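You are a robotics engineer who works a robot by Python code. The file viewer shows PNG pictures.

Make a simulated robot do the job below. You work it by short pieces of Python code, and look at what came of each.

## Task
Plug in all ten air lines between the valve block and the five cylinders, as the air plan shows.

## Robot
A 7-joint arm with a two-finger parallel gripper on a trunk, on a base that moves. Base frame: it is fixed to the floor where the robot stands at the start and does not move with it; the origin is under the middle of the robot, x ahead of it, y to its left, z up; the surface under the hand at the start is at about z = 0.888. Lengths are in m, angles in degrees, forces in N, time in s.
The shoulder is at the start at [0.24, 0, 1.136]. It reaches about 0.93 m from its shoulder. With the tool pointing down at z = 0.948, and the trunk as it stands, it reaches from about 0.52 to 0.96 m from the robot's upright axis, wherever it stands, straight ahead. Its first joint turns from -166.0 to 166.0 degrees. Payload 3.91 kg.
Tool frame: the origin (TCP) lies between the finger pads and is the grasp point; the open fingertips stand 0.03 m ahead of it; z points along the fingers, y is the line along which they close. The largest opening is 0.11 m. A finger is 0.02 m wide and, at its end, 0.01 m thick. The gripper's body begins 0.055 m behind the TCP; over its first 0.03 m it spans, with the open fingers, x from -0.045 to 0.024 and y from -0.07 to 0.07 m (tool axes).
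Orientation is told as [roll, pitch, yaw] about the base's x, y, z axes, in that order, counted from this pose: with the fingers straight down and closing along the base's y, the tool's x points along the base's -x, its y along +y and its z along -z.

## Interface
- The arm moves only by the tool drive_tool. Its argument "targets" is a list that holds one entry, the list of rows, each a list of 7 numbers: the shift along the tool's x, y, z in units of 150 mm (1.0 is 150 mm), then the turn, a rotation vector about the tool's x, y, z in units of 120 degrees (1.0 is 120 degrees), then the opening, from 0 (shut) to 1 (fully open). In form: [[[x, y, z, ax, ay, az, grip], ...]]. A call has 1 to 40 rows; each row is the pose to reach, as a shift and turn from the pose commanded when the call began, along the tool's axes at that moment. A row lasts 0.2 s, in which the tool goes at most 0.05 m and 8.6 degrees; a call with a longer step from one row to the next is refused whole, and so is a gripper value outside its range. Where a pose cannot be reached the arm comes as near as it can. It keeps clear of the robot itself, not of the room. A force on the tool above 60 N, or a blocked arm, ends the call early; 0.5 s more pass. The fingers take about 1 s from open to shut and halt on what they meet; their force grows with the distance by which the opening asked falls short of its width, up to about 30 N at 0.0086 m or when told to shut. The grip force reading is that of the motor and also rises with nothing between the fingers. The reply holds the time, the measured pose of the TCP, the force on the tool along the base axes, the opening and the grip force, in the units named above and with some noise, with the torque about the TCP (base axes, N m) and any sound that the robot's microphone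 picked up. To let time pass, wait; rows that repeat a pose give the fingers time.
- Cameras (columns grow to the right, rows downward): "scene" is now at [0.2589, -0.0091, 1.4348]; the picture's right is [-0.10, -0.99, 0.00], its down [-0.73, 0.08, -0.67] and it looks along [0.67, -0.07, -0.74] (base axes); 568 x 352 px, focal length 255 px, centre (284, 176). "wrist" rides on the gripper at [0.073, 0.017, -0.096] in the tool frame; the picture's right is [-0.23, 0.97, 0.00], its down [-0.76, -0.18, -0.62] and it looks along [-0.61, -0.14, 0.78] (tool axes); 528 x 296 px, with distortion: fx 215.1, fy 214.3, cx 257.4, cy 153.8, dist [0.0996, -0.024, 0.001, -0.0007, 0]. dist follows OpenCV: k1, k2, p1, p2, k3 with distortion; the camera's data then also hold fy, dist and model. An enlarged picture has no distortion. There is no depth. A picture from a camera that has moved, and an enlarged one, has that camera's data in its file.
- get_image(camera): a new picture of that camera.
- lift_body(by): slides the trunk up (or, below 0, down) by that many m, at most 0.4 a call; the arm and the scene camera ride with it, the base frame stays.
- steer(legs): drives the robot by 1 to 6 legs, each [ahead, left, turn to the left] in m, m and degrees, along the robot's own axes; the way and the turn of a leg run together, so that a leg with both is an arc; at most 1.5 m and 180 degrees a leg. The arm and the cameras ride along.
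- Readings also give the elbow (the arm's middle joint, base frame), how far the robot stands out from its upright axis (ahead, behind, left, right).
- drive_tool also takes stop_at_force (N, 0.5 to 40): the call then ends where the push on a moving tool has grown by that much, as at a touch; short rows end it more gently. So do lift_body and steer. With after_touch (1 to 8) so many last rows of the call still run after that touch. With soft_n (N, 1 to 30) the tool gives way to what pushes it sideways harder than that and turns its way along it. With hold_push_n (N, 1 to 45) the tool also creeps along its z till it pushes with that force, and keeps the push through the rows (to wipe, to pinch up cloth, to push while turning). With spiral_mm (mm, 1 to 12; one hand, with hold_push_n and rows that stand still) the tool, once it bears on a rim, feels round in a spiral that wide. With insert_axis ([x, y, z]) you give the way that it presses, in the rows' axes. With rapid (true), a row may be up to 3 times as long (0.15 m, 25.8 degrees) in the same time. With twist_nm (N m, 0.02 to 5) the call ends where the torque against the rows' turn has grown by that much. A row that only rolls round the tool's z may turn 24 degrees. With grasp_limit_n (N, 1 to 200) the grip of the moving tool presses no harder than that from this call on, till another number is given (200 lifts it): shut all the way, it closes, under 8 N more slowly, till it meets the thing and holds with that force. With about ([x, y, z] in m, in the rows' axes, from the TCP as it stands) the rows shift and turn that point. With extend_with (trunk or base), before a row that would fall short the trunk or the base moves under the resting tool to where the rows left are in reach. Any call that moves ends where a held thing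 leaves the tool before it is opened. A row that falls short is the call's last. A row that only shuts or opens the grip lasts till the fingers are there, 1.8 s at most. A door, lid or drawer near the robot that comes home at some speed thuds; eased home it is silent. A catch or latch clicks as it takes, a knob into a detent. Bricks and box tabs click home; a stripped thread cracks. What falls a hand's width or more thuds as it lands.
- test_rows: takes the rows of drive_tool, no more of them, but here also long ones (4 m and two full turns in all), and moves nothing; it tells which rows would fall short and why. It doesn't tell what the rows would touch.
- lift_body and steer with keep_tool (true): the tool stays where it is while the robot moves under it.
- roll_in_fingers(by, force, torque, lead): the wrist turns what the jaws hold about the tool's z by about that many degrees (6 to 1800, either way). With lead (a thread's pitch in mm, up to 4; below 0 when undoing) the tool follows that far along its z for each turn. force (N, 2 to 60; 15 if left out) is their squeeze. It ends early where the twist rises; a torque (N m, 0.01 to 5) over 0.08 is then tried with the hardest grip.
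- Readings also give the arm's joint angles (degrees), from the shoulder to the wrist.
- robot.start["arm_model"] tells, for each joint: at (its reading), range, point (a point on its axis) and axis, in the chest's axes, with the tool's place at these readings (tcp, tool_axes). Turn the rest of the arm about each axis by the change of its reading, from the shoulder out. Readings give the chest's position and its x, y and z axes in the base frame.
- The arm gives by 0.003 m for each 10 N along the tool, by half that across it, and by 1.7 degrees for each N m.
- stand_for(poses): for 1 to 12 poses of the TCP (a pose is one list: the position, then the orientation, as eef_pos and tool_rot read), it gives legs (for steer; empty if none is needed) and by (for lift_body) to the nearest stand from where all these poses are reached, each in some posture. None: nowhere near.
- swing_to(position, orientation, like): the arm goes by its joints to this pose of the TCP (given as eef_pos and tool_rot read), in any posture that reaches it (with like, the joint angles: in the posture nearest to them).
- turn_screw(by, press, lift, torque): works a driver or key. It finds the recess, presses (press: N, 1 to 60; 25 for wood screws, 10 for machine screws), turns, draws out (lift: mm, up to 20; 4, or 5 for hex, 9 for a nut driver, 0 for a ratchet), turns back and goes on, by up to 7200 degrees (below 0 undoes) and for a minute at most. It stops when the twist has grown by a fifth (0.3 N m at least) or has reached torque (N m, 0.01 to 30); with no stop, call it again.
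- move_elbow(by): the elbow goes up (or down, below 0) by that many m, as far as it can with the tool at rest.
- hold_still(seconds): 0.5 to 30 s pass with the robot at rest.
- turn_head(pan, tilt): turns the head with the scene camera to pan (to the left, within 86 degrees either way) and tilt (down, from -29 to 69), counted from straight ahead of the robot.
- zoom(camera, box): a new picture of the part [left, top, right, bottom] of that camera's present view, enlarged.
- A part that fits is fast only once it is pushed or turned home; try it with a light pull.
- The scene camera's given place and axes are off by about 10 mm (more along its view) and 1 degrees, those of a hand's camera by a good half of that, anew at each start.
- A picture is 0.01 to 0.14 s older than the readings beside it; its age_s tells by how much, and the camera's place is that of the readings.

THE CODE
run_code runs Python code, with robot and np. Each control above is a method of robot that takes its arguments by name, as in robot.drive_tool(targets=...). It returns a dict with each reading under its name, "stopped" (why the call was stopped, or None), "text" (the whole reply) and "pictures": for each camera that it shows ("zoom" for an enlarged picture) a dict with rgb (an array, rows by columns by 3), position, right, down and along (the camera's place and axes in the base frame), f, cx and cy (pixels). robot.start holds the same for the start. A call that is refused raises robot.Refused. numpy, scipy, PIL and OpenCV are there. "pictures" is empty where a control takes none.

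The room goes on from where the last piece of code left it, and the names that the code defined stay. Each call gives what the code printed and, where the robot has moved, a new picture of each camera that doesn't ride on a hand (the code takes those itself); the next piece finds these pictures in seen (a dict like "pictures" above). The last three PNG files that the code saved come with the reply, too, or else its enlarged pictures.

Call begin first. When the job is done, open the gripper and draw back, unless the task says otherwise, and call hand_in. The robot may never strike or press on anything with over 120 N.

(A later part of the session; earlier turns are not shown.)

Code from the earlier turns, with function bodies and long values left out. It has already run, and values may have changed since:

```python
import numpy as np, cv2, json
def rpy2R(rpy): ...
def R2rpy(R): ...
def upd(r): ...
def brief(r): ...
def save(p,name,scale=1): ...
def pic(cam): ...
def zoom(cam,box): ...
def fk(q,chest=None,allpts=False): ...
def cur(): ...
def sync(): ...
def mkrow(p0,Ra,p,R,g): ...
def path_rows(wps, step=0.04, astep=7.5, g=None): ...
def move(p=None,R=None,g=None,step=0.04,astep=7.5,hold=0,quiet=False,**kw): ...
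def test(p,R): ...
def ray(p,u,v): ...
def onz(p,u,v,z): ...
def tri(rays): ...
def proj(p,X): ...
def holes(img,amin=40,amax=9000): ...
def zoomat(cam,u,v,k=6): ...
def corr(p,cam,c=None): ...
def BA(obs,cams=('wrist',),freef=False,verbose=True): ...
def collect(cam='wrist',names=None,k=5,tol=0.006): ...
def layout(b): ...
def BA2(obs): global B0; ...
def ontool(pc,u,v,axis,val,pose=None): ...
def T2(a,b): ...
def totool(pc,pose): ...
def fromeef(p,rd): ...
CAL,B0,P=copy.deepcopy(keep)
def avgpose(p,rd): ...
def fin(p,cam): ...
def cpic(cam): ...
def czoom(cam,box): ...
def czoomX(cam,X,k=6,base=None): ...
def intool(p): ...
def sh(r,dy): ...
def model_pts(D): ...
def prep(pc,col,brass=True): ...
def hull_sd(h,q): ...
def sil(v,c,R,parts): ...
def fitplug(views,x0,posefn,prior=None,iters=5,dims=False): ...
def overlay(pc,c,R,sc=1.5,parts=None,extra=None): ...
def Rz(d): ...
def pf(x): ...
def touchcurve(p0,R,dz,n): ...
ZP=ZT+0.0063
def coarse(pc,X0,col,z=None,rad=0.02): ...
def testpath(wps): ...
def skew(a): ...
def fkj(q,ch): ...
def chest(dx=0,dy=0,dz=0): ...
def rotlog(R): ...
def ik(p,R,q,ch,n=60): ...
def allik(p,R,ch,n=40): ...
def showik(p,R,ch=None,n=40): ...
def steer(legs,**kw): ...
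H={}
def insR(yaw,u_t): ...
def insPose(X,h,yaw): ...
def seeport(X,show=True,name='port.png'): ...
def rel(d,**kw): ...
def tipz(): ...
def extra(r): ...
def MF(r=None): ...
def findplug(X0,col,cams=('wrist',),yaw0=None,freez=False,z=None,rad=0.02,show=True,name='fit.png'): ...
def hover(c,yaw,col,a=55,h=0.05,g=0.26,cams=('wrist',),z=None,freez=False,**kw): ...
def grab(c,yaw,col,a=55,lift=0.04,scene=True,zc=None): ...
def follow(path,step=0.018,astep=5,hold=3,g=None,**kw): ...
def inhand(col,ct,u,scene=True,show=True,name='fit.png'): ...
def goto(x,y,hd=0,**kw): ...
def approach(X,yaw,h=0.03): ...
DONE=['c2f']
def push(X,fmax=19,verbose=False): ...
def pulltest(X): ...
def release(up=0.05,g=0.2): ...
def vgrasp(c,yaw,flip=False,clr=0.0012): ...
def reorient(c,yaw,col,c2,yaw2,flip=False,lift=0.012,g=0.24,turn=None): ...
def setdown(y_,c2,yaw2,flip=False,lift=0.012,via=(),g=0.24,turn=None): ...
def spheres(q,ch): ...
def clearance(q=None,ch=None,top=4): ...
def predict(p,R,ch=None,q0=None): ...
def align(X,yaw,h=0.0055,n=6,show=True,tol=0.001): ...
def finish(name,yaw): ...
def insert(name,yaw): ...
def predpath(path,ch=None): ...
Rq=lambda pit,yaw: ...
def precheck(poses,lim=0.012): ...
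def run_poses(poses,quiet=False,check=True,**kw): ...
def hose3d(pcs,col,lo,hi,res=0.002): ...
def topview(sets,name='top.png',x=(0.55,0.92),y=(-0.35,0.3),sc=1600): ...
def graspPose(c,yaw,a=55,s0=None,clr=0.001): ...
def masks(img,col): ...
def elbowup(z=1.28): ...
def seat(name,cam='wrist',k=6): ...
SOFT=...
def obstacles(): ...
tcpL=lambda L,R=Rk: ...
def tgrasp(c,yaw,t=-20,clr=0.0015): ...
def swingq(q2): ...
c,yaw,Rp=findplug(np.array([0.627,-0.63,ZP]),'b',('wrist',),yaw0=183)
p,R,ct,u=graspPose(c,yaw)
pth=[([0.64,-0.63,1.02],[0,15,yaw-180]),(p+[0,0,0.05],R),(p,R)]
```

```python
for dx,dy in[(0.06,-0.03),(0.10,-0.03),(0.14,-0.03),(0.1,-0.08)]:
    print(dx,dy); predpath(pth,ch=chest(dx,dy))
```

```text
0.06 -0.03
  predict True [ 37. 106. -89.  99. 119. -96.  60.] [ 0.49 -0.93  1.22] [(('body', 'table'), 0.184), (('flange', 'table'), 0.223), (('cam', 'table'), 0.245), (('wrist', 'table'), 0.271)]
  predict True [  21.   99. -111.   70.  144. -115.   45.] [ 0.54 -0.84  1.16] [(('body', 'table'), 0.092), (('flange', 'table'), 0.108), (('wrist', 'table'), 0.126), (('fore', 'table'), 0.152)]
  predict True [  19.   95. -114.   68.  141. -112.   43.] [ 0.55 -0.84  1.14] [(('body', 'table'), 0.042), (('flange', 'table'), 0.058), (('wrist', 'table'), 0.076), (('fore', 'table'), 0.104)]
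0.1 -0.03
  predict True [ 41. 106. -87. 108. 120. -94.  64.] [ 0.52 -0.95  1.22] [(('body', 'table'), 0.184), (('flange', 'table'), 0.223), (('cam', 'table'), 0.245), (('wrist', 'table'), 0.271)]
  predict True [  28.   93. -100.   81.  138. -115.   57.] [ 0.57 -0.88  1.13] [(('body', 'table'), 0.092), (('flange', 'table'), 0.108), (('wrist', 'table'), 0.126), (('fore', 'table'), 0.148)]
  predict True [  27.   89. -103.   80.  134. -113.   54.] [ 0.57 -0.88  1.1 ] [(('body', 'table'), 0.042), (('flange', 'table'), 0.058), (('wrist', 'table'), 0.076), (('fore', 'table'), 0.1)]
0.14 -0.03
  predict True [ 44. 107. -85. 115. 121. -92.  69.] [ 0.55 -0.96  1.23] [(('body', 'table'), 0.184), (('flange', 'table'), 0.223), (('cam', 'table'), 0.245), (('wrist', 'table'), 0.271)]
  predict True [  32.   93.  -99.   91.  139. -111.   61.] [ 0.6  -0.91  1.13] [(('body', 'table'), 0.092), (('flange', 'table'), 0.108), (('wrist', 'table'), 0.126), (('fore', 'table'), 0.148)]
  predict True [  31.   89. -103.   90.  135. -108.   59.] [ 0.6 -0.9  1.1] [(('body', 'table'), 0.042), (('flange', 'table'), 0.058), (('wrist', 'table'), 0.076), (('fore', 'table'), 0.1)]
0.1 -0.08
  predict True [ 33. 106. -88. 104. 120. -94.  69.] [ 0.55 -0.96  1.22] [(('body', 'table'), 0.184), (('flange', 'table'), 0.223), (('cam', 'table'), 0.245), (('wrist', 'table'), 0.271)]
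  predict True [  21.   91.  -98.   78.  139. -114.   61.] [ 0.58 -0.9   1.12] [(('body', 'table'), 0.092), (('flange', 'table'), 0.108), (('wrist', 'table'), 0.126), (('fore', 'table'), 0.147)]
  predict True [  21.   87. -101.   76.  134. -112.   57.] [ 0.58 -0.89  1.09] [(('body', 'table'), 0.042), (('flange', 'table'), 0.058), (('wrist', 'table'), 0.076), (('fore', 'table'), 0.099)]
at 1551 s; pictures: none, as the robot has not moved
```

```python
sync(); r=follow(pth[:1],step=0.015,astep=6,hold=1)
r=goto(0.03,-0.745,keep_tool=True); sync(); elbowup(1.25)
predpath(pth[1:])
c,yaw=hover(c,yaw,'b',step=0.02); print(c,yaw,clearance())
ok=grab(c,yaw,'b',scene=False); print(ok,H)
path=[([0.67,-0.63,1.06],[0,20,5]),([0.74,-0.65,1.18],[0,-25,25]),([0.80,-0.68,1.29],[0,-48,60]),([0.83,-0.71,1.37],[0,-58,100]),([0.83,-0.72,1.35],[0,-58,112])]
predpath(path)
```

```text
t 1552.7 pos [0.641, -0.6297, 1.0188] rot [0.0, 15.5, 2.7] F [-0.3, 0.4, -0.1] T [0.0, 0.05, 0.01] open 0.0289 gf 0.1 stop None
[34.6, 104.3, -90.8, 86.0, 116.1, -100.3, 49.7] [0.4415, -0.8891, 1.2058] []
t 1556.3 pos [0.643, -0.6275, 1.0195] rot [0.0, 15.4, 2.8] F [-0.6, -1.1, -0.2] T [0.01, -0.05, 0.01] open 0.0289 gf 0.0 stop None
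[0.0337, -0.7472, 0.0] [0.1733, -0.7432, 1.1208]
elbow [43.4, 109.3, -87.7, 114.0, 122.8, -90.3, 66.6] [0.5429, -0.9521, 1.2403]
  predict True [  32.   95. -102.   91.  140. -110.   59.] [ 0.6  -0.9   1.14] [(('body', 'table'), 0.092), (('flange', 'table'), 0.108), (('wrist', 'table'), 0.126), (('fore', 'table'), 0.149)]
  predict True [  31.   91. -105.   89.  136. -107.   57.] [ 0.6  -0.9   1.12] [(('body', 'table'), 0.042), (('flange', 'table'), 0.058), (('wrist', 'table'), 0.076), (('fore', 'table'), 0.102)]
t 1558.9 pos [0.644, -0.6293, 0.9556] rot [0.4, 55.0, 2.9] F [0.3, 0.2, -0.3] T [-0.01, -0.02, -0.02] open 0.0289 gf 0.0 stop None
[31.8, 94.3, -101.8, 90.9, 140.2, -109.5, 58.9] [0.5974, -0.9009, 1.1447]
plug [ 627.4 -629.8  885.  -177.4   -0.2    0.1] (0.046, 0.95, 198)
[ 0.62744643 -0.62977173  0.88503612] -177.40728150583476 [(('body', 'table'), 0.092), (('flange', 'table'), 0.108), (('wrist', 'table'), 0.126), (('fore', 'table'), 0.15)]
t 1561.2 pos [0.6463, -0.6283, 0.9071] rot [-0.6, 55.0, 2.3] F [-0.2, -0.3, 1.1] T [0.0, 0.03, 0.0] open 0.0289 gf 0.1 stop None
  at [2.  0.7 1.5]
t 1562.6 pos [0.6462, -0.6281, 0.9071] rot [-0.5, 55.0, 2.7] F [0.3, -0.3, -0.2] T [0.01, 0.01, 0.0] open 0.0121 gf 29.7 stop None
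t 1563.8 pos [0.6446, -0.6276, 0.9474] rot [-0.5, 55.0, 2.7] F [-0.1, 0.5, 1.2] T [0.0, -0.01, 0.03] open 0.0121 gf 29.8 stop None
inhand d [0.8 0.8 0.6] ang [ 0.1  0.1 -0.7] (0.019, 1.0, 75)
True {'c': array([-0.00601045,  0.00077699,  0.02592319]), 'u': array([ 0.57496044, -0.01228598,  0.81808896]), 'col': 'b', 'ct': array([-0.00680565,  0.        ,  0.02532174]), 'ut': array([0.57357644, 0.        , 0.81915204])}
  predict True [ 40. 109. -87. 104. 127. -98.  61.] [ 0.56 -0.93  1.25] [(('body', 'table'), 0.222), (('wrist', 'card'), 0.256), (('flange', 'table'), 0.26), (('flange', 'card'), 0.28)]
  predict True [ 54. 112. -67. 113. 104. -82.  40.] [ 0.49 -0.99  1.28] [(('box', 'card'), 0.319), (('body', 'card'), 0.336), (('body', 'table'), 0.34), (('cam', 'table'), 0.343)]
  predict True [ 52.  98. -52.  94. 111. -80.  -9.] [ 0.51 -1.    1.2 ] [(('body', 'wall'), 0.354), (('body', 'card'), 0.354), (('box', 'card'), 0.362), (('box', 'wall'), 0.393)]
  predict True [  30.  105.  -44.   43.  129. -111.  -53.] [ 0.58 -0.89  1.25] [(('wrist', 'wall'), 0.264), (('body', 'wall'), 0.277), (('flange', 'wall'), 0.293), (('fore', 'wall'), 0.307)]
  predict False [  31.  120.  -95.   32.  164. -115.  -79.] [ 0.56 -0.88  1.31] [(('wrist', 'wall'), 0.237), (('body', 'wall'), 0.26), (('flange', 'wall'), 0.27), (('fore', 'wall'), 0.287)]
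at 1564 s; pictures: scene, fit.png
```

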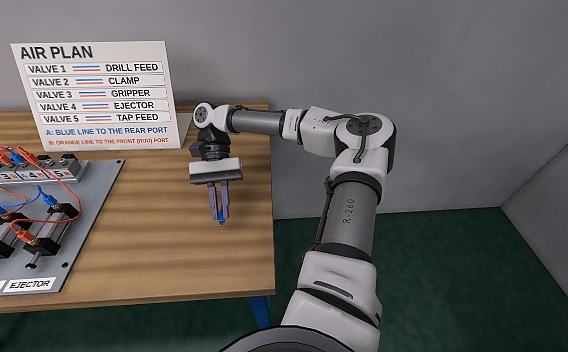

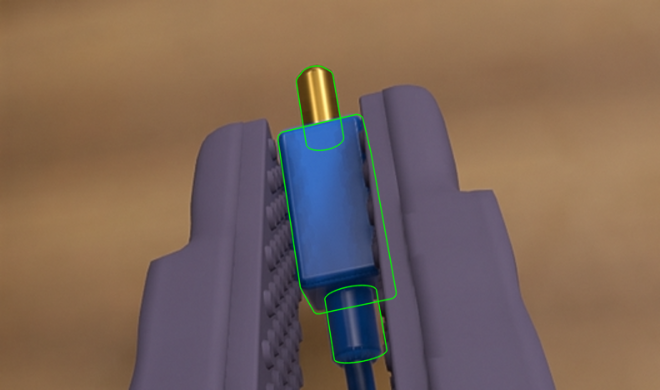

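```python
path=[([0.67,-0.63,1.06],[0,20,5]),([0.73,-0.65,1.18],[0,-25,15]),([0.77,-0.67,1.29],[0,-52,25]),([0.79,-0.68,1.38],[0,-62,45])]
predpath(path)
sync(); r=follow(path,step=0.016,astep=5,hold=3)
r=upd(robot.hold_still(seconds=1.0)); sync()
save(cpic('scene'),'a.png',2)
gl=[([0.79,-0.68,1.38],[0,-62,45]),([0.82,-0.70,1.38],[0,-58,80]),([0.83,-0.70,1.36],[0,-55,106]),([0.83,-0.59,1.285],[0,-52,106]),([0.83,-0.46,1.21],[0,-46,100]),([0.83,-0.32,1.14],[0,-40,92]),insPose(P['5A'],0.08,82),insPose(P['5A'],-0.011,82)]
for dx,dy in[(-0.02,0.40),(0.03,0.45)]:
    print(dx,dy); predpath(gl,ch=chest(dx,dy))
```

```text
predict True [ 40. 109. -87. 104. 127. -98.  61.] [ 0.56 -0.93  1.25] [(('body', 'table'), 0.222), (('wrist', 'card'), 0.256), (('flange', 'table'), 0.26), (('flange', 'card'), 0.28)]
  predict True [ 55. 116. -67. 115. 103. -82.  52.] [ 0.48 -0.99  1.3 ] [(('box', 'card'), 0.328), (('body', 'card'), 0.336), (('body', 'table'), 0.34), (('cam', 'table'), 0.343)]
  predict True [ 62. 110. -56. 114.  92. -69.  39.] [ 0.45 -1.02  1.27] [(('body', 'card'), 0.373), (('box', 'card'), 0.38), (('cam', 'table'), 0.392), (('flange', 'card'), 0.417)]
  predict True [ 56. 103. -46.  98. 104. -68.  10.] [ 0.49 -1.02  1.24] [(('body', 'wall'), 0.39), (('body', 'card'), 0.417), (('box', 'wall'), 0.422), (('box', 'card'), 0.429)]
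t 1570.8 pos [0.7902, -0.6833, 1.3799] rot [0.5, -62.5, 44.0] F [-0.3, -0.2, 0.0] T [-0.05, 0.03, -0.01] open 0.0121 gf 29.9 stop None
[52.9, 100.0, -42.5, 98.0, 99.4, -72.8, 10.8] [0.5048, -1.009, 1.2169] []
-0.02 0.4
  predict True [  59.  106.  -34.   33.  109. -101.  -49.] [ 0.44 -0.62  1.26] [(('elbow', 'table'), 0.296), (('upper', 'table'), 0.299), (('upper', 'arcs'), 0.312), (('upper', 'plugs'), 0.325)]
  predict False [  61.  115.  -80.   29.  164. -105.  -71.] [ 0.44 -0.61  1.29] [(('upper', 'arcs'), 0.315), (('elbow', 'table'), 0.326), (('upper', 'plugs'), 0.328), (('upper', 'cyl'), 0.347)]
  predict False [  62.  124. -122.   43.  164. -115. -119.] [ 0.43 -0.6   1.31] [(('upper', 'arcs'), 0.32), (('body', 'card'), 0.322), (('upper', 'plugs'), 0.334), (('cam', 'table'), 0.353)]
  predict False [  56.  123. -111.   40.  164. -115. -106.] [ 0.45 -0.58  1.31] [(('body', 'card'), 0.262), (('box', 'card'), 0.309), (('upper', 'arcs'), 0.311), (('flange', 'card'), 0.321)]
  predict True [  46.  116. -103.   44.  164. -106.  -92.] [ 0.51 -0.56  1.28] [(('body', 'card'), 0.135), (('flange', 'card'), 0.186), (('box', 'card'), 0.195), (('cam', 'card'), 0.202)]
  predict True [  48.  121. -104.   75.  162.  -75.  -78.] [ 0.49 -0.55  1.3 ] [(('body', 'card'), 0.117), (('wrist', 'card'), 0.157), (('flange', 'card'), 0.158), (('cam', 'card'), 0.171)]
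  predict True [  37.  124. -111.   87.  158.  -52.  -58.] [ 0.52 -0.5   1.32] [(('body', 'card'), 0.116), (('body', 'arcs'), 0.12), (('box', 'arcs'), 0.128), (('cam', 'arcs'), 0.139)]
  predict True [  35.  117. -117.   89.  154.  -44.  -60.] [ 0.54 -0.5   1.28] [(('body', 'arcs'), 0.051), (('box', 'arcs'), 0.059), (('body', 'valve'), 0.067), (('box', 'plugs'), 0.08)]
0.03 0.45
  predict True [  63.  109.  -33.   25.  109. -108.  -55.] [ 0.47 -0.58  1.27] [(('upper', 'arcs'), 0.259), (('upper', 'plugs'), 0.274), (('upper', 'table'), 0.283), (('upper', 'cyl'), 0.295)]
  predict False [  56.  116.  -83.    9.  161. -115.  -78.] [ 0.51 -0.54  1.29] [(('upper', 'arcs'), 0.248), (('upper', 'plugs'), 0.264), (('upper', 'cyl'), 0.287), (('upper', 'table'), 0.297)]
  predict False [  52.  115.  -86.    8.  161. -115.  -91.] [ 0.53 -0.53  1.28] [(('upper', 'arcs'), 0.24), (('upper', 'plugs'), 0.257), (('upper', 'cyl'), 0.279), (('upper', 'table'), 0.291)]
  predict False [  65.  120.  -98.   45.  164. -115. -104.] [ 0.47 -0.56  1.3 ] [(('body', 'card'), 0.249), (('upper', 'arcs'), 0.263), (('upper', 'plugs'), 0.279), (('box', 'card'), 0.299)]
  predict True [  58.  117. -100.   54.  164. -106.  -94.] [ 0.5  -0.55  1.29] [(('body', 'card'), 0.134), (('flange', 'card'), 0.186), (('box', 'card'), 0.195), (('cam', 'card'), 0.202)]
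  predict True [  60.  122. -100.   85.  163.  -74.  -80.] [ 0.48 -0.54  1.31] [(('body', 'card'), 0.117), (('wrist', 'card'), 0.157), (('flange', 'card'), 0.158), (('cam', 'card'), 0.171)]
  predict True [  50.  124. -103.   99.  154.  -51.  -57.] [ 0.52 -0.5   1.32] [(('body', 'card'), 0.116), (('body', 'arcs'), 0.12), (('box', 'arcs'), 0.128), (('cam', 'arcs'), 0.139)]
  predict True [  47.  118. -111.  101.  148.  -43.  -59.] [ 0.55 -0.51  1.28] [(('body', 'arcs'), 0.051), (('box', 'arcs'), 0.059), (('body', 'valve'), 0.067), (('box', 'plugs'), 0.08)]
at 1572 s; pictures: scene, a.png
```

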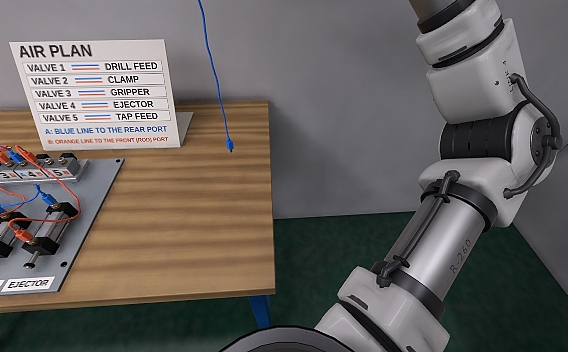

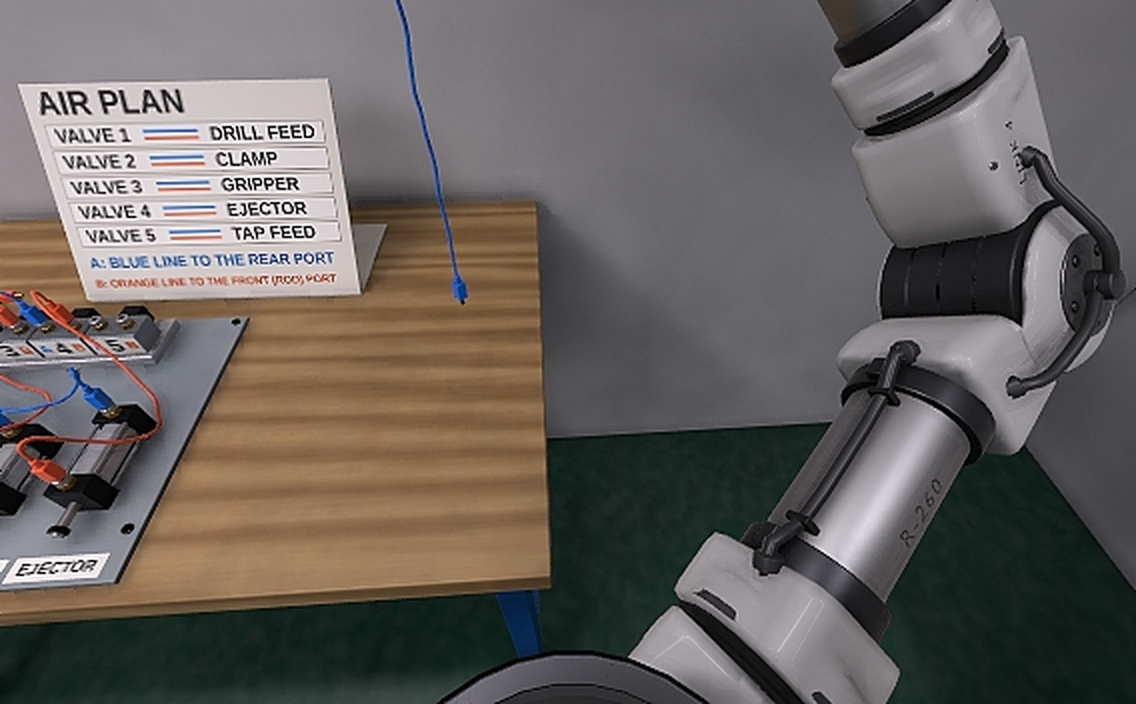

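```python
r=follow([([0.76,-0.70,1.37],[0,-62,25])],step=0.012,astep=4,hold=1)
r=goto(-0.02,-0.45,keep_tool=True); sync(); elbowup(1.27)
gl=[([0.755,-0.68,1.335],[0,-60,22]),([0.755,-0.58,1.28],[0,-56,25]),([0.76,-0.45,1.205],[0,-48,35]),([0.78,-0.32,1.14],[0,-40,55]),insPose(P['5A'],0.10,78),insPose(P['5A'],-0.011,82)]
predpath(gl)
r=upd(robot.hold_still(seconds=1.0)); sync()
r=follow(gl[:3],step=0.014,astep=4,hold=1)
save(cpic('scene'),'a.png',2)
```

```text
t 1575.8 pos [0.7595, -0.6997, 1.3703] rot [-0.9, -62.0, 26.3] F [0.1, -0.4, -1.0] T [0.0, 0.0, -0.07] open 0.0121 gf 30.3 stop None
[61.4, 105.7, -43.8, 110.1, 88.7, -73.6, 34.6] [0.4582, -1.0334, 1.2459] []
t 1582.7 pos [0.7595, -0.697, 1.3693] rot [-0.3, -61.5, 25.5] F [-0.3, 0.1, 0.1] T [-0.03, -0.01, -0.02] open 0.0121 gf 29.9 stop None
[-0.0192, -0.4468, 0.1] [0.1197, -0.445, 1.131]
elbow [82.6, 109.7, -60.2, 78.3, 125.2, -62.9, -18.6] [0.2953, -0.7703, 1.2701]
  predict True [ 86. 110. -63.  88. 122. -57. -11.] [ 0.27 -0.78  1.27] [(('body', 'card'), 0.408), (('cam', 'table'), 0.418), (('box', 'card'), 0.423), (('fore', 'table'), 0.429)]
  predict True [ 86. 113. -67. 102. 118. -49.   0.] [ 0.28 -0.77  1.28] [(('body', 'card'), 0.347), (('box', 'card'), 0.35), (('cam', 'table'), 0.372), (('flange', 'card'), 0.387)]
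  predict True [ 74. 116. -75. 109. 115. -46.   6.] [ 0.34 -0.74  1.3 ] [(('body', 'card'), 0.262), (('box', 'card'), 0.283), (('body', 'arcs'), 0.286), (('body', 'plugs'), 0.309)]
  predict True [ 52. 112. -83. 101. 117. -52.  -6.] [ 0.45 -0.69  1.27] [(('body', 'arcs'), 0.179), (('body', 'card'), 0.199), (('body', 'plugs'), 0.205), (('cam', 'arcs'), 0.213)]
  predict True [ 25. 104. -88.  75. 120. -65. -30.] [ 0.55 -0.56  1.22] [(('body', 'card'), 0.126), (('body', 'arcs'), 0.135), (('box', 'arcs'), 0.146), (('cam', 'arcs'), 0.146)]
  predict True [ 25.  95. -93.  76. 116. -59. -36.] [ 0.56 -0.56  1.16] [(('body', 'arcs'), 0.051), (('box', 'arcs'), 0.059), (('body', 'valve'), 0.067), (('box', 'plugs'), 0.08)]
t 1590.3 pos [0.7607, -0.4494, 1.2036] rot [-0.1, -48.3, 35.1] F [-0.1, -0.3, -0.6] T [-0.02, 0.0, 0.01] open 0.0121 gf 30.4 stop None
[71.4, 107.5, -69.9, 109.2, 105.6, -54.5, 10.5] [0.3605, -0.7542, 1.251] []
at 1590 s; pictures: scene, a.png
```

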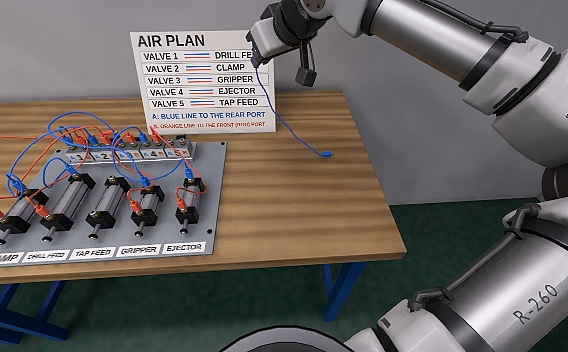

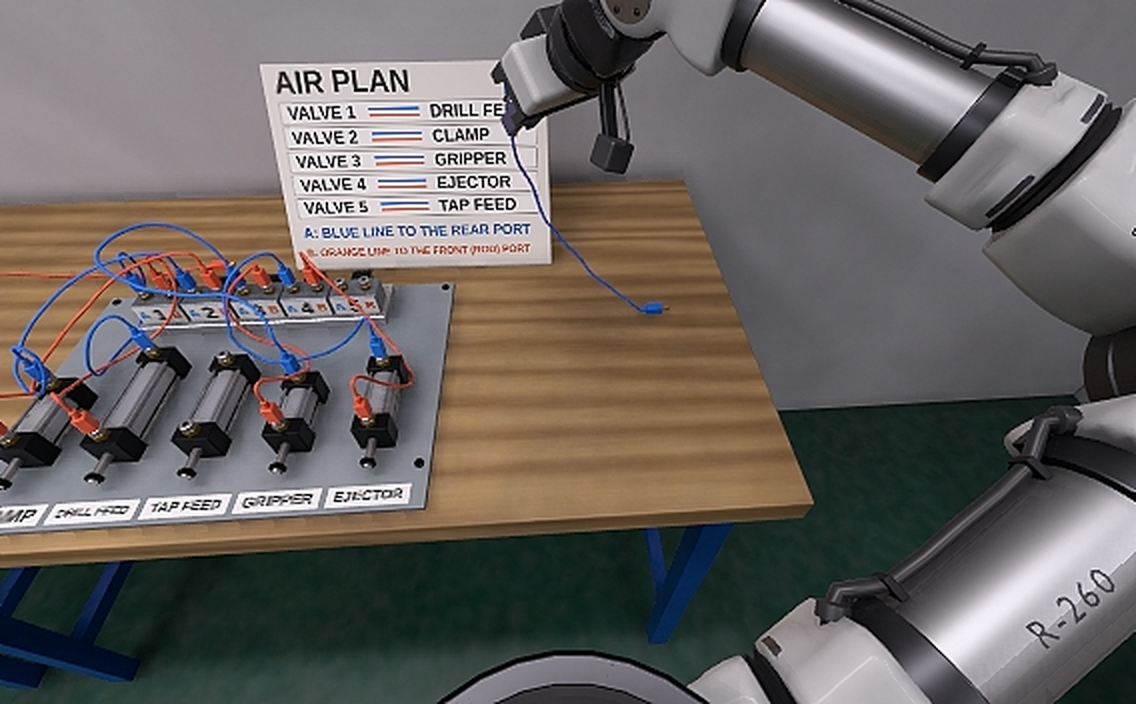

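```python
r=follow(gl[3:5],step=0.013,astep=4,hold=2)
r=goto(-0.04,-0.30,keep_tool=True); sync(); elbowup(1.25)
r=approach(P['5A'],82)
c_,u_,q=inhand('b',H['ct'],H['ut'],scene=False); print(c_-H['c'],u_-H['u'])
o=seeport(P['5A'],name='p0.png')
save(czoomX('scene',np.array([0.8,-0.32,0.96]),2),'a.png',2)
```

```text
t 1596.2 pos [0.8278, -0.1874, 1.0945] rot [0.6, -35.2, 77.6] F [0.9, -0.6, -0.3] T [-0.02, -0.02, -0.01] open 0.0121 gf 29.8 stop None
[24.5, 99.6, -81.9, 74.5, 113.6, -69.0, -27.8] [0.5557, -0.5595, 1.1917] []
t 1599.9 pos [0.8287, -0.1905, 1.0941] rot [0.6, -35.2, 77.4] F [-0.4, -0.3, 0.5] T [-0.03, -0.01, 0.0] open 0.0121 gf 30.1 stop None
[-0.0389, -0.2982, 0.2] [0.0994, -0.2994, 1.1304]
elbow [38.1, 109.0, -94.9, 73.3, 135.4, -66.3, -48.3] [0.4899, -0.4805, 1.2437]
t 1602.5 pos [0.8265, -0.184, 1.0221] rot [0.7, -35.2, 81.8] F [-0.1, 0.6, -0.3] T [-0.02, 0.0, 0.04] open 0.0121 gf 30.1 stop None
[37.6, 100.8, -95.1, 74.5, 129.4, -64.9, -52.5] [0.5004, -0.4879, 1.1972]
inhand d [0.9 0.8 0.7] ang [-0.1 -1.6 -1. ] (0.049, 0.85, 82)
[0.0001382  0.00006224 0.00014629] [-0.02393989 -0.00479773  0.01622783]
tip-port (along,lat,up) mm [ 3.2  1.  28.6] elev 39
hole not seen
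at 1603 s; pictures: scene, fit.png, p0.png, a.png
```

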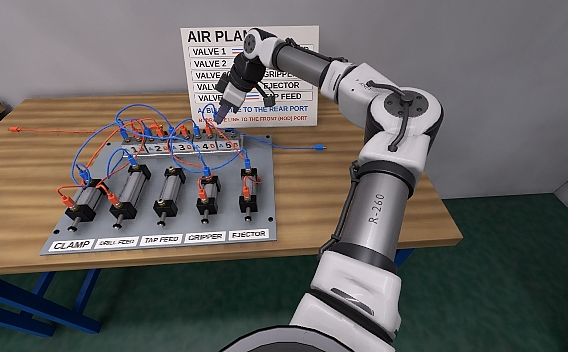

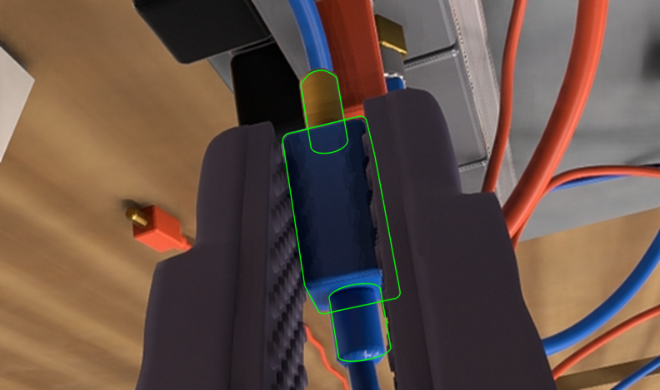

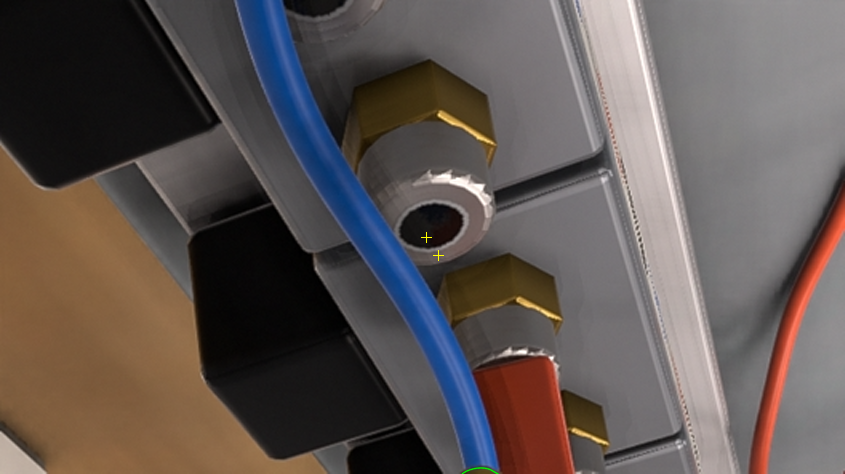

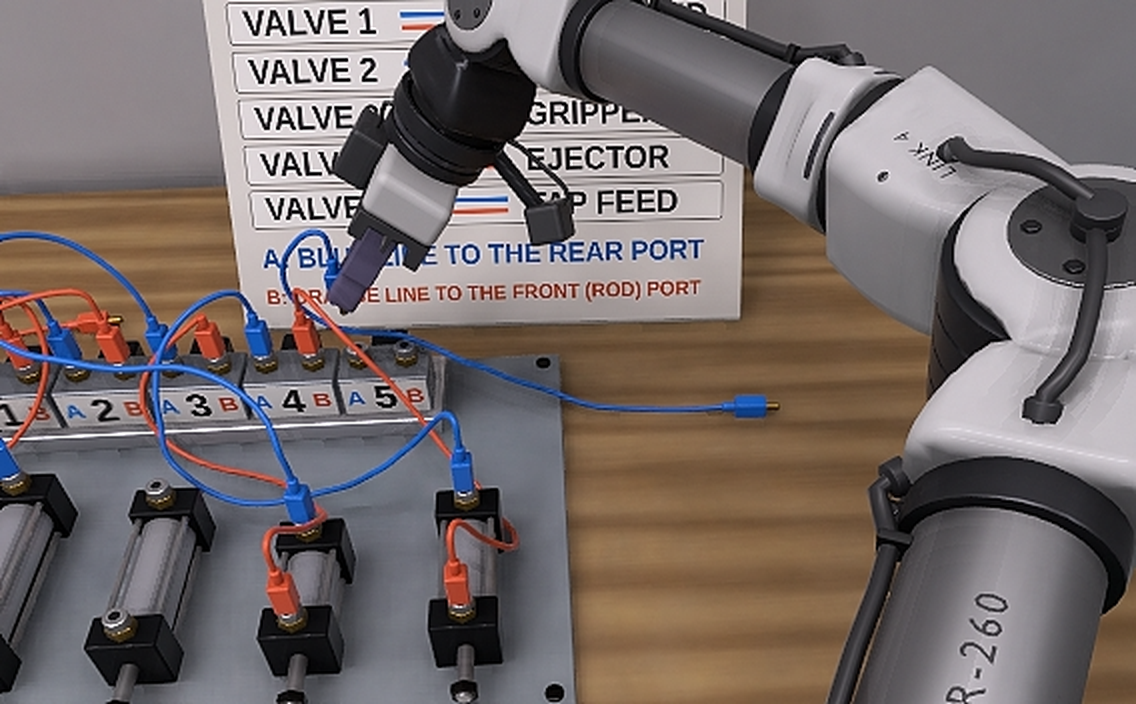

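```python
X=P['5A']
pth=[insPose(X+[0.025,0,0],0.035,66),insPose(X+[0.025,0,0],0.018,62),insPose(X,0.018,62)]
predpath(pth+[insPose(X,-0.011,62)])
sync(); r=follow(pth,step=0.005,astep=3,hold=3,stop_at_force=4)
o=seeport(X,name='p0.png')
save(cpic('wrist'),'c.png',2)
save(czoomX('scene',np.array([0.8,-0.25,0.96]),3),'a.png',2)
```

```text
predict True [ 38. 105. -99.  78. 127. -55. -35.] [ 0.5  -0.49  1.22] [(('body', 'arcs'), 0.077), (('box', 'arcs'), 0.091), (('cam', 'arcs'), 0.095), (('body', 'card'), 0.098)]
  predict True [  39.  105. -101.   81.  125.  -50.  -30.] [ 0.49 -0.49  1.22] [(('body', 'arcs'), 0.064), (('box', 'arcs'), 0.077), (('cam', 'arcs'), 0.078), (('body', 'plugs'), 0.089)]
  predict True [  42.  107. -101.   87.  124.  -48.  -27.] [ 0.48 -0.5   1.23] [(('cam', 'arcs'), 0.06), (('body', 'arcs'), 0.07), (('box', 'arcs'), 0.075), (('cam', 'plugs'), 0.079)]
  predict True [  42.  105. -103.   88.  122.  -45.  -27.] [ 0.48 -0.51  1.22] [(('body', 'arcs'), 0.044), (('cam', 'arcs'), 0.048), (('box', 'arcs'), 0.057), (('cam', 'plugs'), 0.06)]
t 1606.3 pos [0.8219, -0.187, 1.014] rot [0.7, -34.9, 61.3] F [-0.9, -0.4, 1.0] T [-0.01, -0.02, -0.02] open 0.0121 gf 29.2 stop None
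[42.1, 107.0, -100.8, 86.8, 123.8, -48.8, -27.1] [0.4786, -0.5066, 1.2275] []
tip-port (along,lat,up) mm [-0.5 -2.5 20.4] elev 37
seen-port (along,lat) mm 1.8 0.5 axes [11.  19.1]
at 1606 s; pictures: scene, p0.png, c.png, a.png
```

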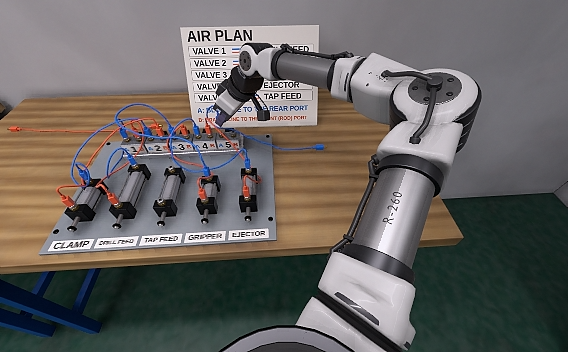

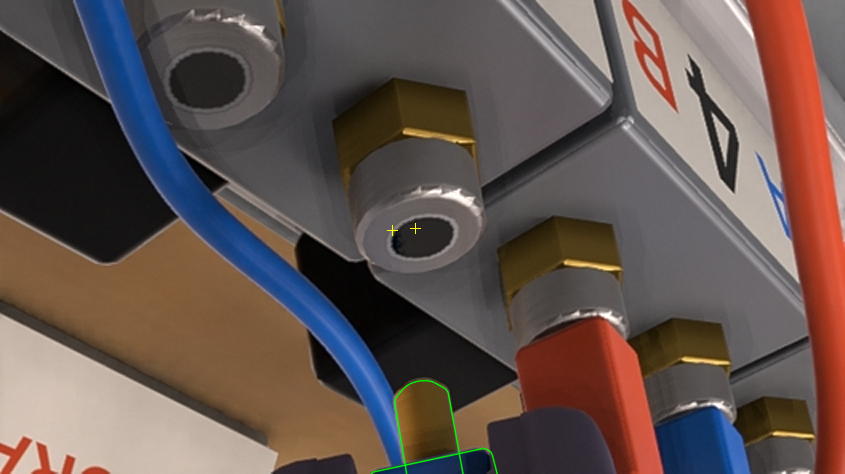

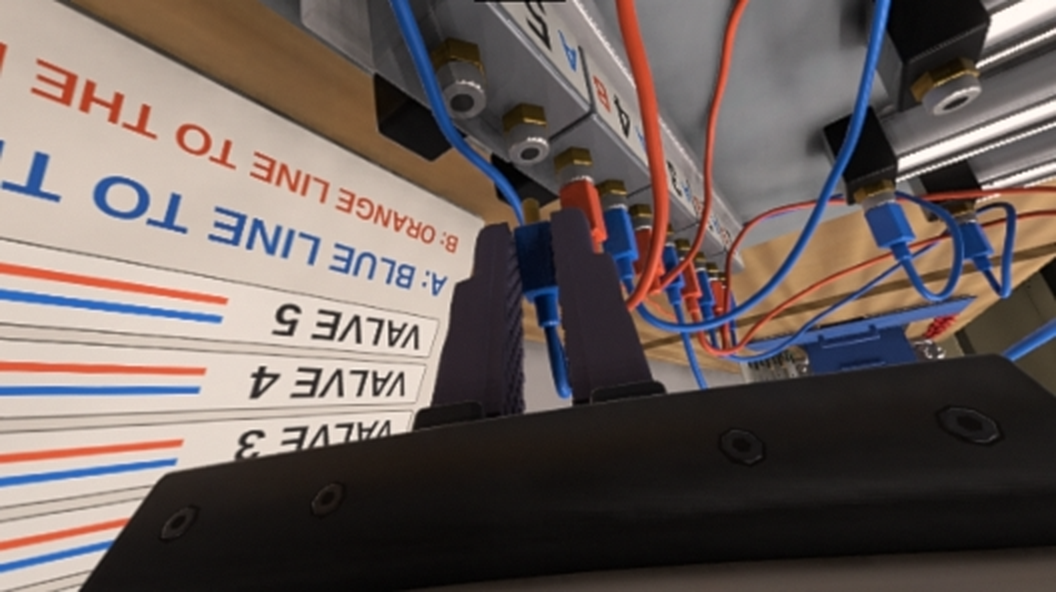

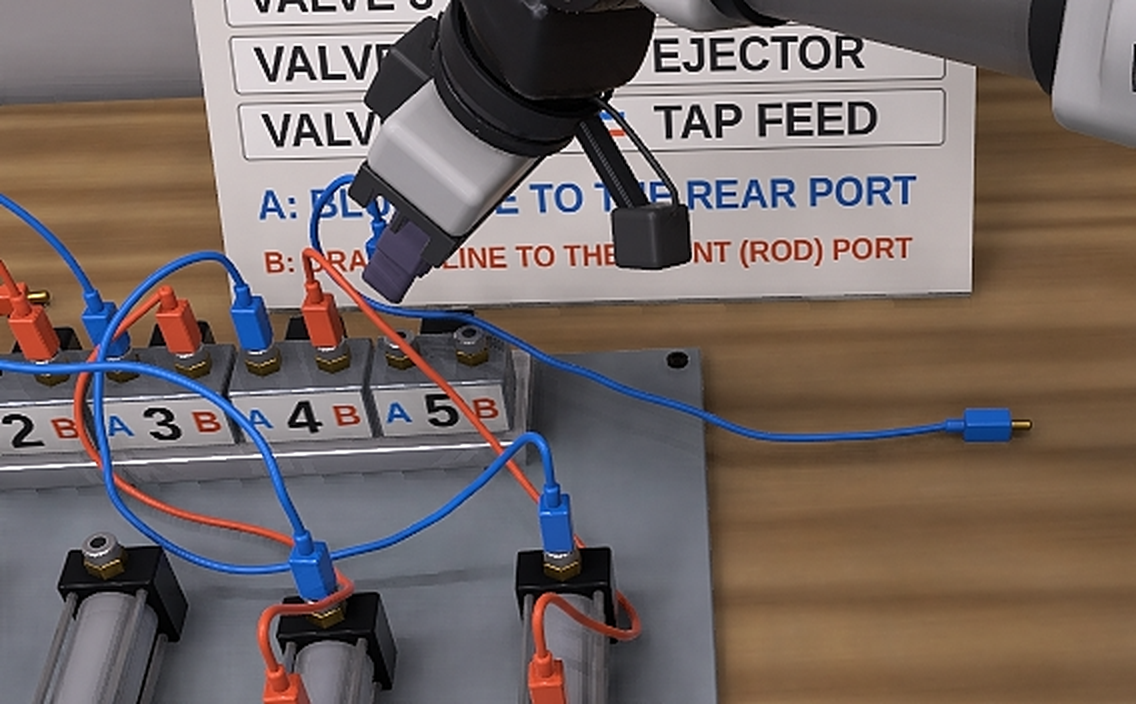

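```python
H.update(c=(c_+H['c'])/2,u=(u_+H['u'])/np.linalg.norm(u_+H['u']))
ok=insert('5A',62); print(ok,DONE)
```

```text
tip-port (along,lat,up) mm [-0.2 -2.5 20.3] elev 37
seen-port (along,lat) mm 1.8 0.6 axes [11.3 19.2]
tip-port (along,lat,up) mm [-2.2  0.   4.8] elev 32
hole not seen
  err mm [1.2 1.8 0.7] ang 0.25
tip-port (along,lat,up) mm [0.4 0.1 5.2] elev 33
seen-port (along,lat) mm 0.6 -0.6 axes [11.  19.4]
  err mm [ 0.5 -0.4  0.3] ang 0.2
   -9.1 [ 0.18 -1.38 10.64] ['heard: snap']
push [(3.2, -0.3), (0.3, -0.7), (-1.8, 1.3), (-1.8, 2.5), (-3.6, 3.0), (-3.9, 4.2), (-5.1, 6.3), (-4.7, 8.1), (-7.2, 10.1), (-9.1, 10.6), (-11.2, 9.6), (-11.2, 12.2), (-11.4, 16.2), (-11.4, 19.4)] snap True F [-2.33 -0.84 19.42] tip [ -1.4   1.  -11.4]
tip-port (along,lat,up) mm [  0.    1.7 -11.4] elev 26
hole not seen
pull True [-1.21  1.13 -4.73] moved 0.2 []
True ['c2f', '1A', 'c2r', '1B', 'c1f', 'c1r', '2A', '2B', 'c4r', '3A', 'c4f', '3B', 'c5r', '4A', 'c5f', '4B', '5A']
at 1625 s; pictures: scene, port.png
```

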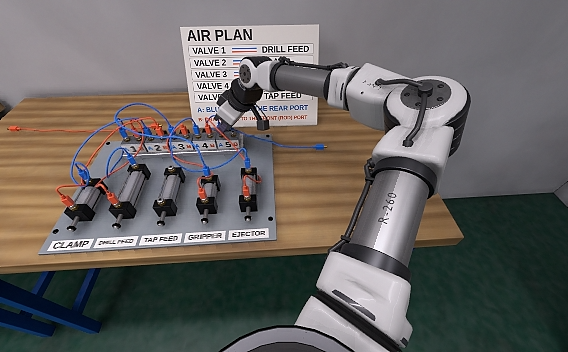

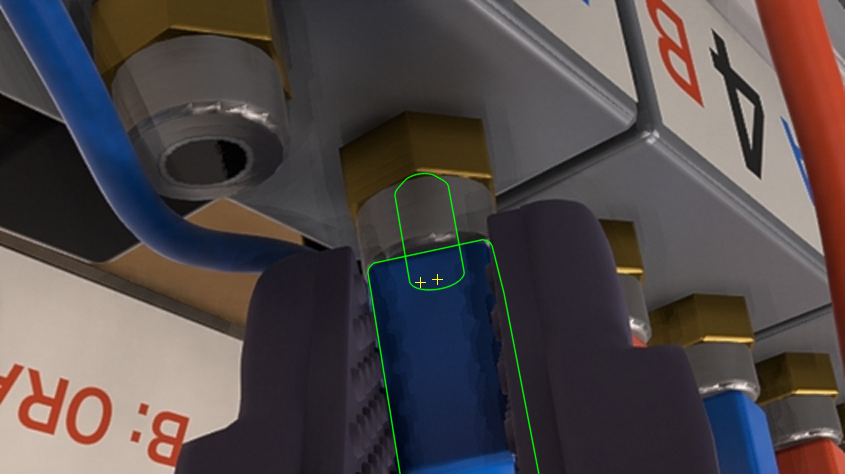

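```python
r=release()
sync(); r=follow([([0.78,-0.30,1.14],[0,-25,70]),([0.77,-0.38,1.15],[0,0,80])],step=0.02,astep=7,hold=2,g=0.26)
pc=cpic('scene'); save(czoomX('scene',np.array([0.8,-0.28,0.96]),2.5),'a.png',2)
X=onz(pc,319,147,ZP); c,yaw,Rp=findplug(X,'b',('scene',)); print(c,yaw)
p,R,ct,u=graspPose(c,yaw)
predpath([([c[0],c[1]+0.02,1.08],[0,35,yaw-180]),(p+[0,0,0.05],R),(p,R)])
save(cpic('wrist'),'c.png',2)
```

```text
t 1631.5 pos [0.8002, -0.2264, 1.0534] rot [1.5, -34.4, 61.3] F [-1.1, 0.4, 1.0] T [0.0, 0.04, 0.03] open 0.022 gf 0.1 stop None
t 1634.3 pos [0.7692, -0.379, 1.1517] rot [-0.2, 0.2, 80.0] F [-0.3, -0.7, -0.6] T [0.01, 0.02, -0.01] open 0.0288 gf 0.0 stop None
[47.8, 113.3, -84.6, 73.7, 110.8, -101.2, -51.0] [0.4467, -0.5194, 1.2763] []
plug [ 810.9 -460.8  885.5  -95.     0.1    0.4] (0.044, 0.96, 213)
[ 0.81086314 -0.46077667  0.88547067] -94.98934281839223
  predict True [  36.  114. -106.   69.   88. -104.  -59.] [ 0.49 -0.47  1.26] [(('body', 'card'), 0.115), (('wrist', 'card'), 0.151), (('flange', 'card'), 0.159), (('box', 'card'), 0.162)]
  predict True [  28.  104. -121.   70.   74. -104.  -48.] [ 0.53 -0.44  1.2 ] [(('wrist', 'arcs'), 0.055), (('wrist', 'plugs'), 0.07), (('body', 'card'), 0.073), (('wrist', 'valve'), 0.074)]
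  predict True [  26.   99. -123.   68.   72. -102.  -46.] [ 0.53 -0.43  1.17] [(('wrist', 'valve'), 0.033), (('wrist', 'arcs'), 0.041), (('body', 'table'), 0.042), (('wrist', 'plugs'), 0.047)]
at 1634 s; pictures: scene, a.png, fit.png, c.png
```

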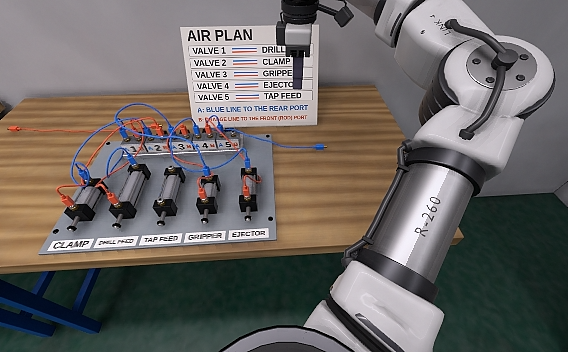

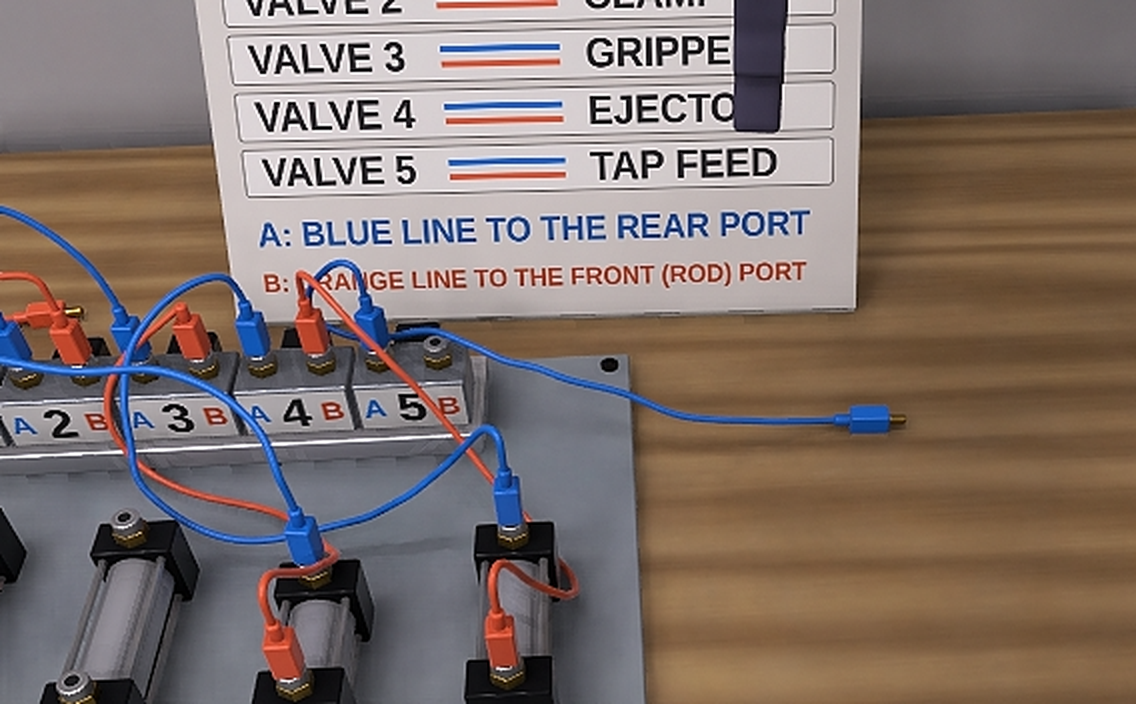

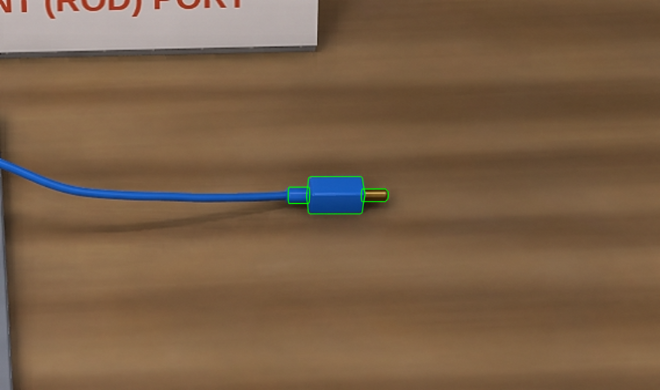

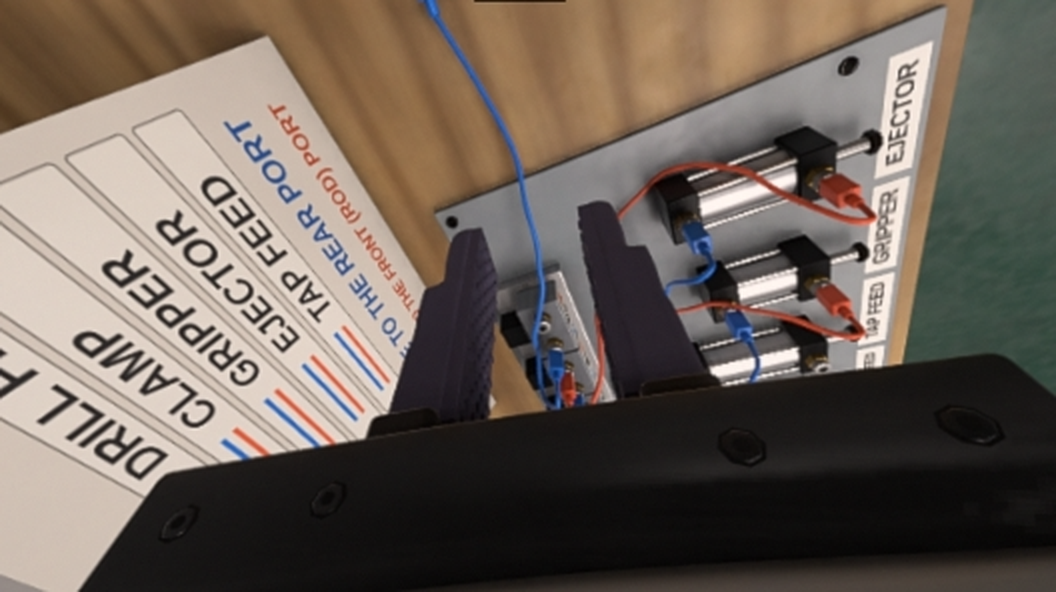

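```python
SOFT += [np.array([0.835,-0.15,1.025])]
sync(); r=follow([([c[0],c[1]+0.02,1.08],[0,35,yaw-180])],step=0.02,astep=6,hold=1)
elbowup(1.28)
c,yaw=hover(c,yaw,'b',step=0.015); print(c,yaw,clearance())
save(czoomX('scene',np.array([0.8,-0.3,0.98]),2.5),'a.png',2)
```

```text
t 1636.1 pos [0.8112, -0.4419, 1.0798] rot [-0.1, 34.9, 84.9] F [-0.4, 0.2, 0.4] T [0.04, -0.03, -0.03] open 0.0288 gf 0.1 stop None
[35.9, 113.9, -106.2, 68.7, 88.5, -103.5, -59.2] [0.4895, -0.468, 1.2635] []
t 1638.6 pos [0.8136, -0.4439, 0.9562] rot [0.3, 55.3, 85.1] F [0.7, 0.4, 0.3] T [0.02, -0.03, 0.03] open 0.0288 gf 0.1 stop None
[26.9, 104.5, -122.0, 69.3, 75.0, -104.0, -48.6] [0.5252, -0.4325, 1.1979]
plug [ 809.5 -459.9  885.5  -94.8   -0.6   -0.1] (0.053, 0.97, 200)
[ 0.80953289 -0.45986268  0.88553409] -94.80272376614721 [(('wrist', 'arcs'), 0.052), (('wrist', 'plugs'), 0.067), (('body', 'card'), 0.071), (('wrist', 'valve'), 0.072)]
at 1639 s; pictures: scene, fit.png, a.png
```

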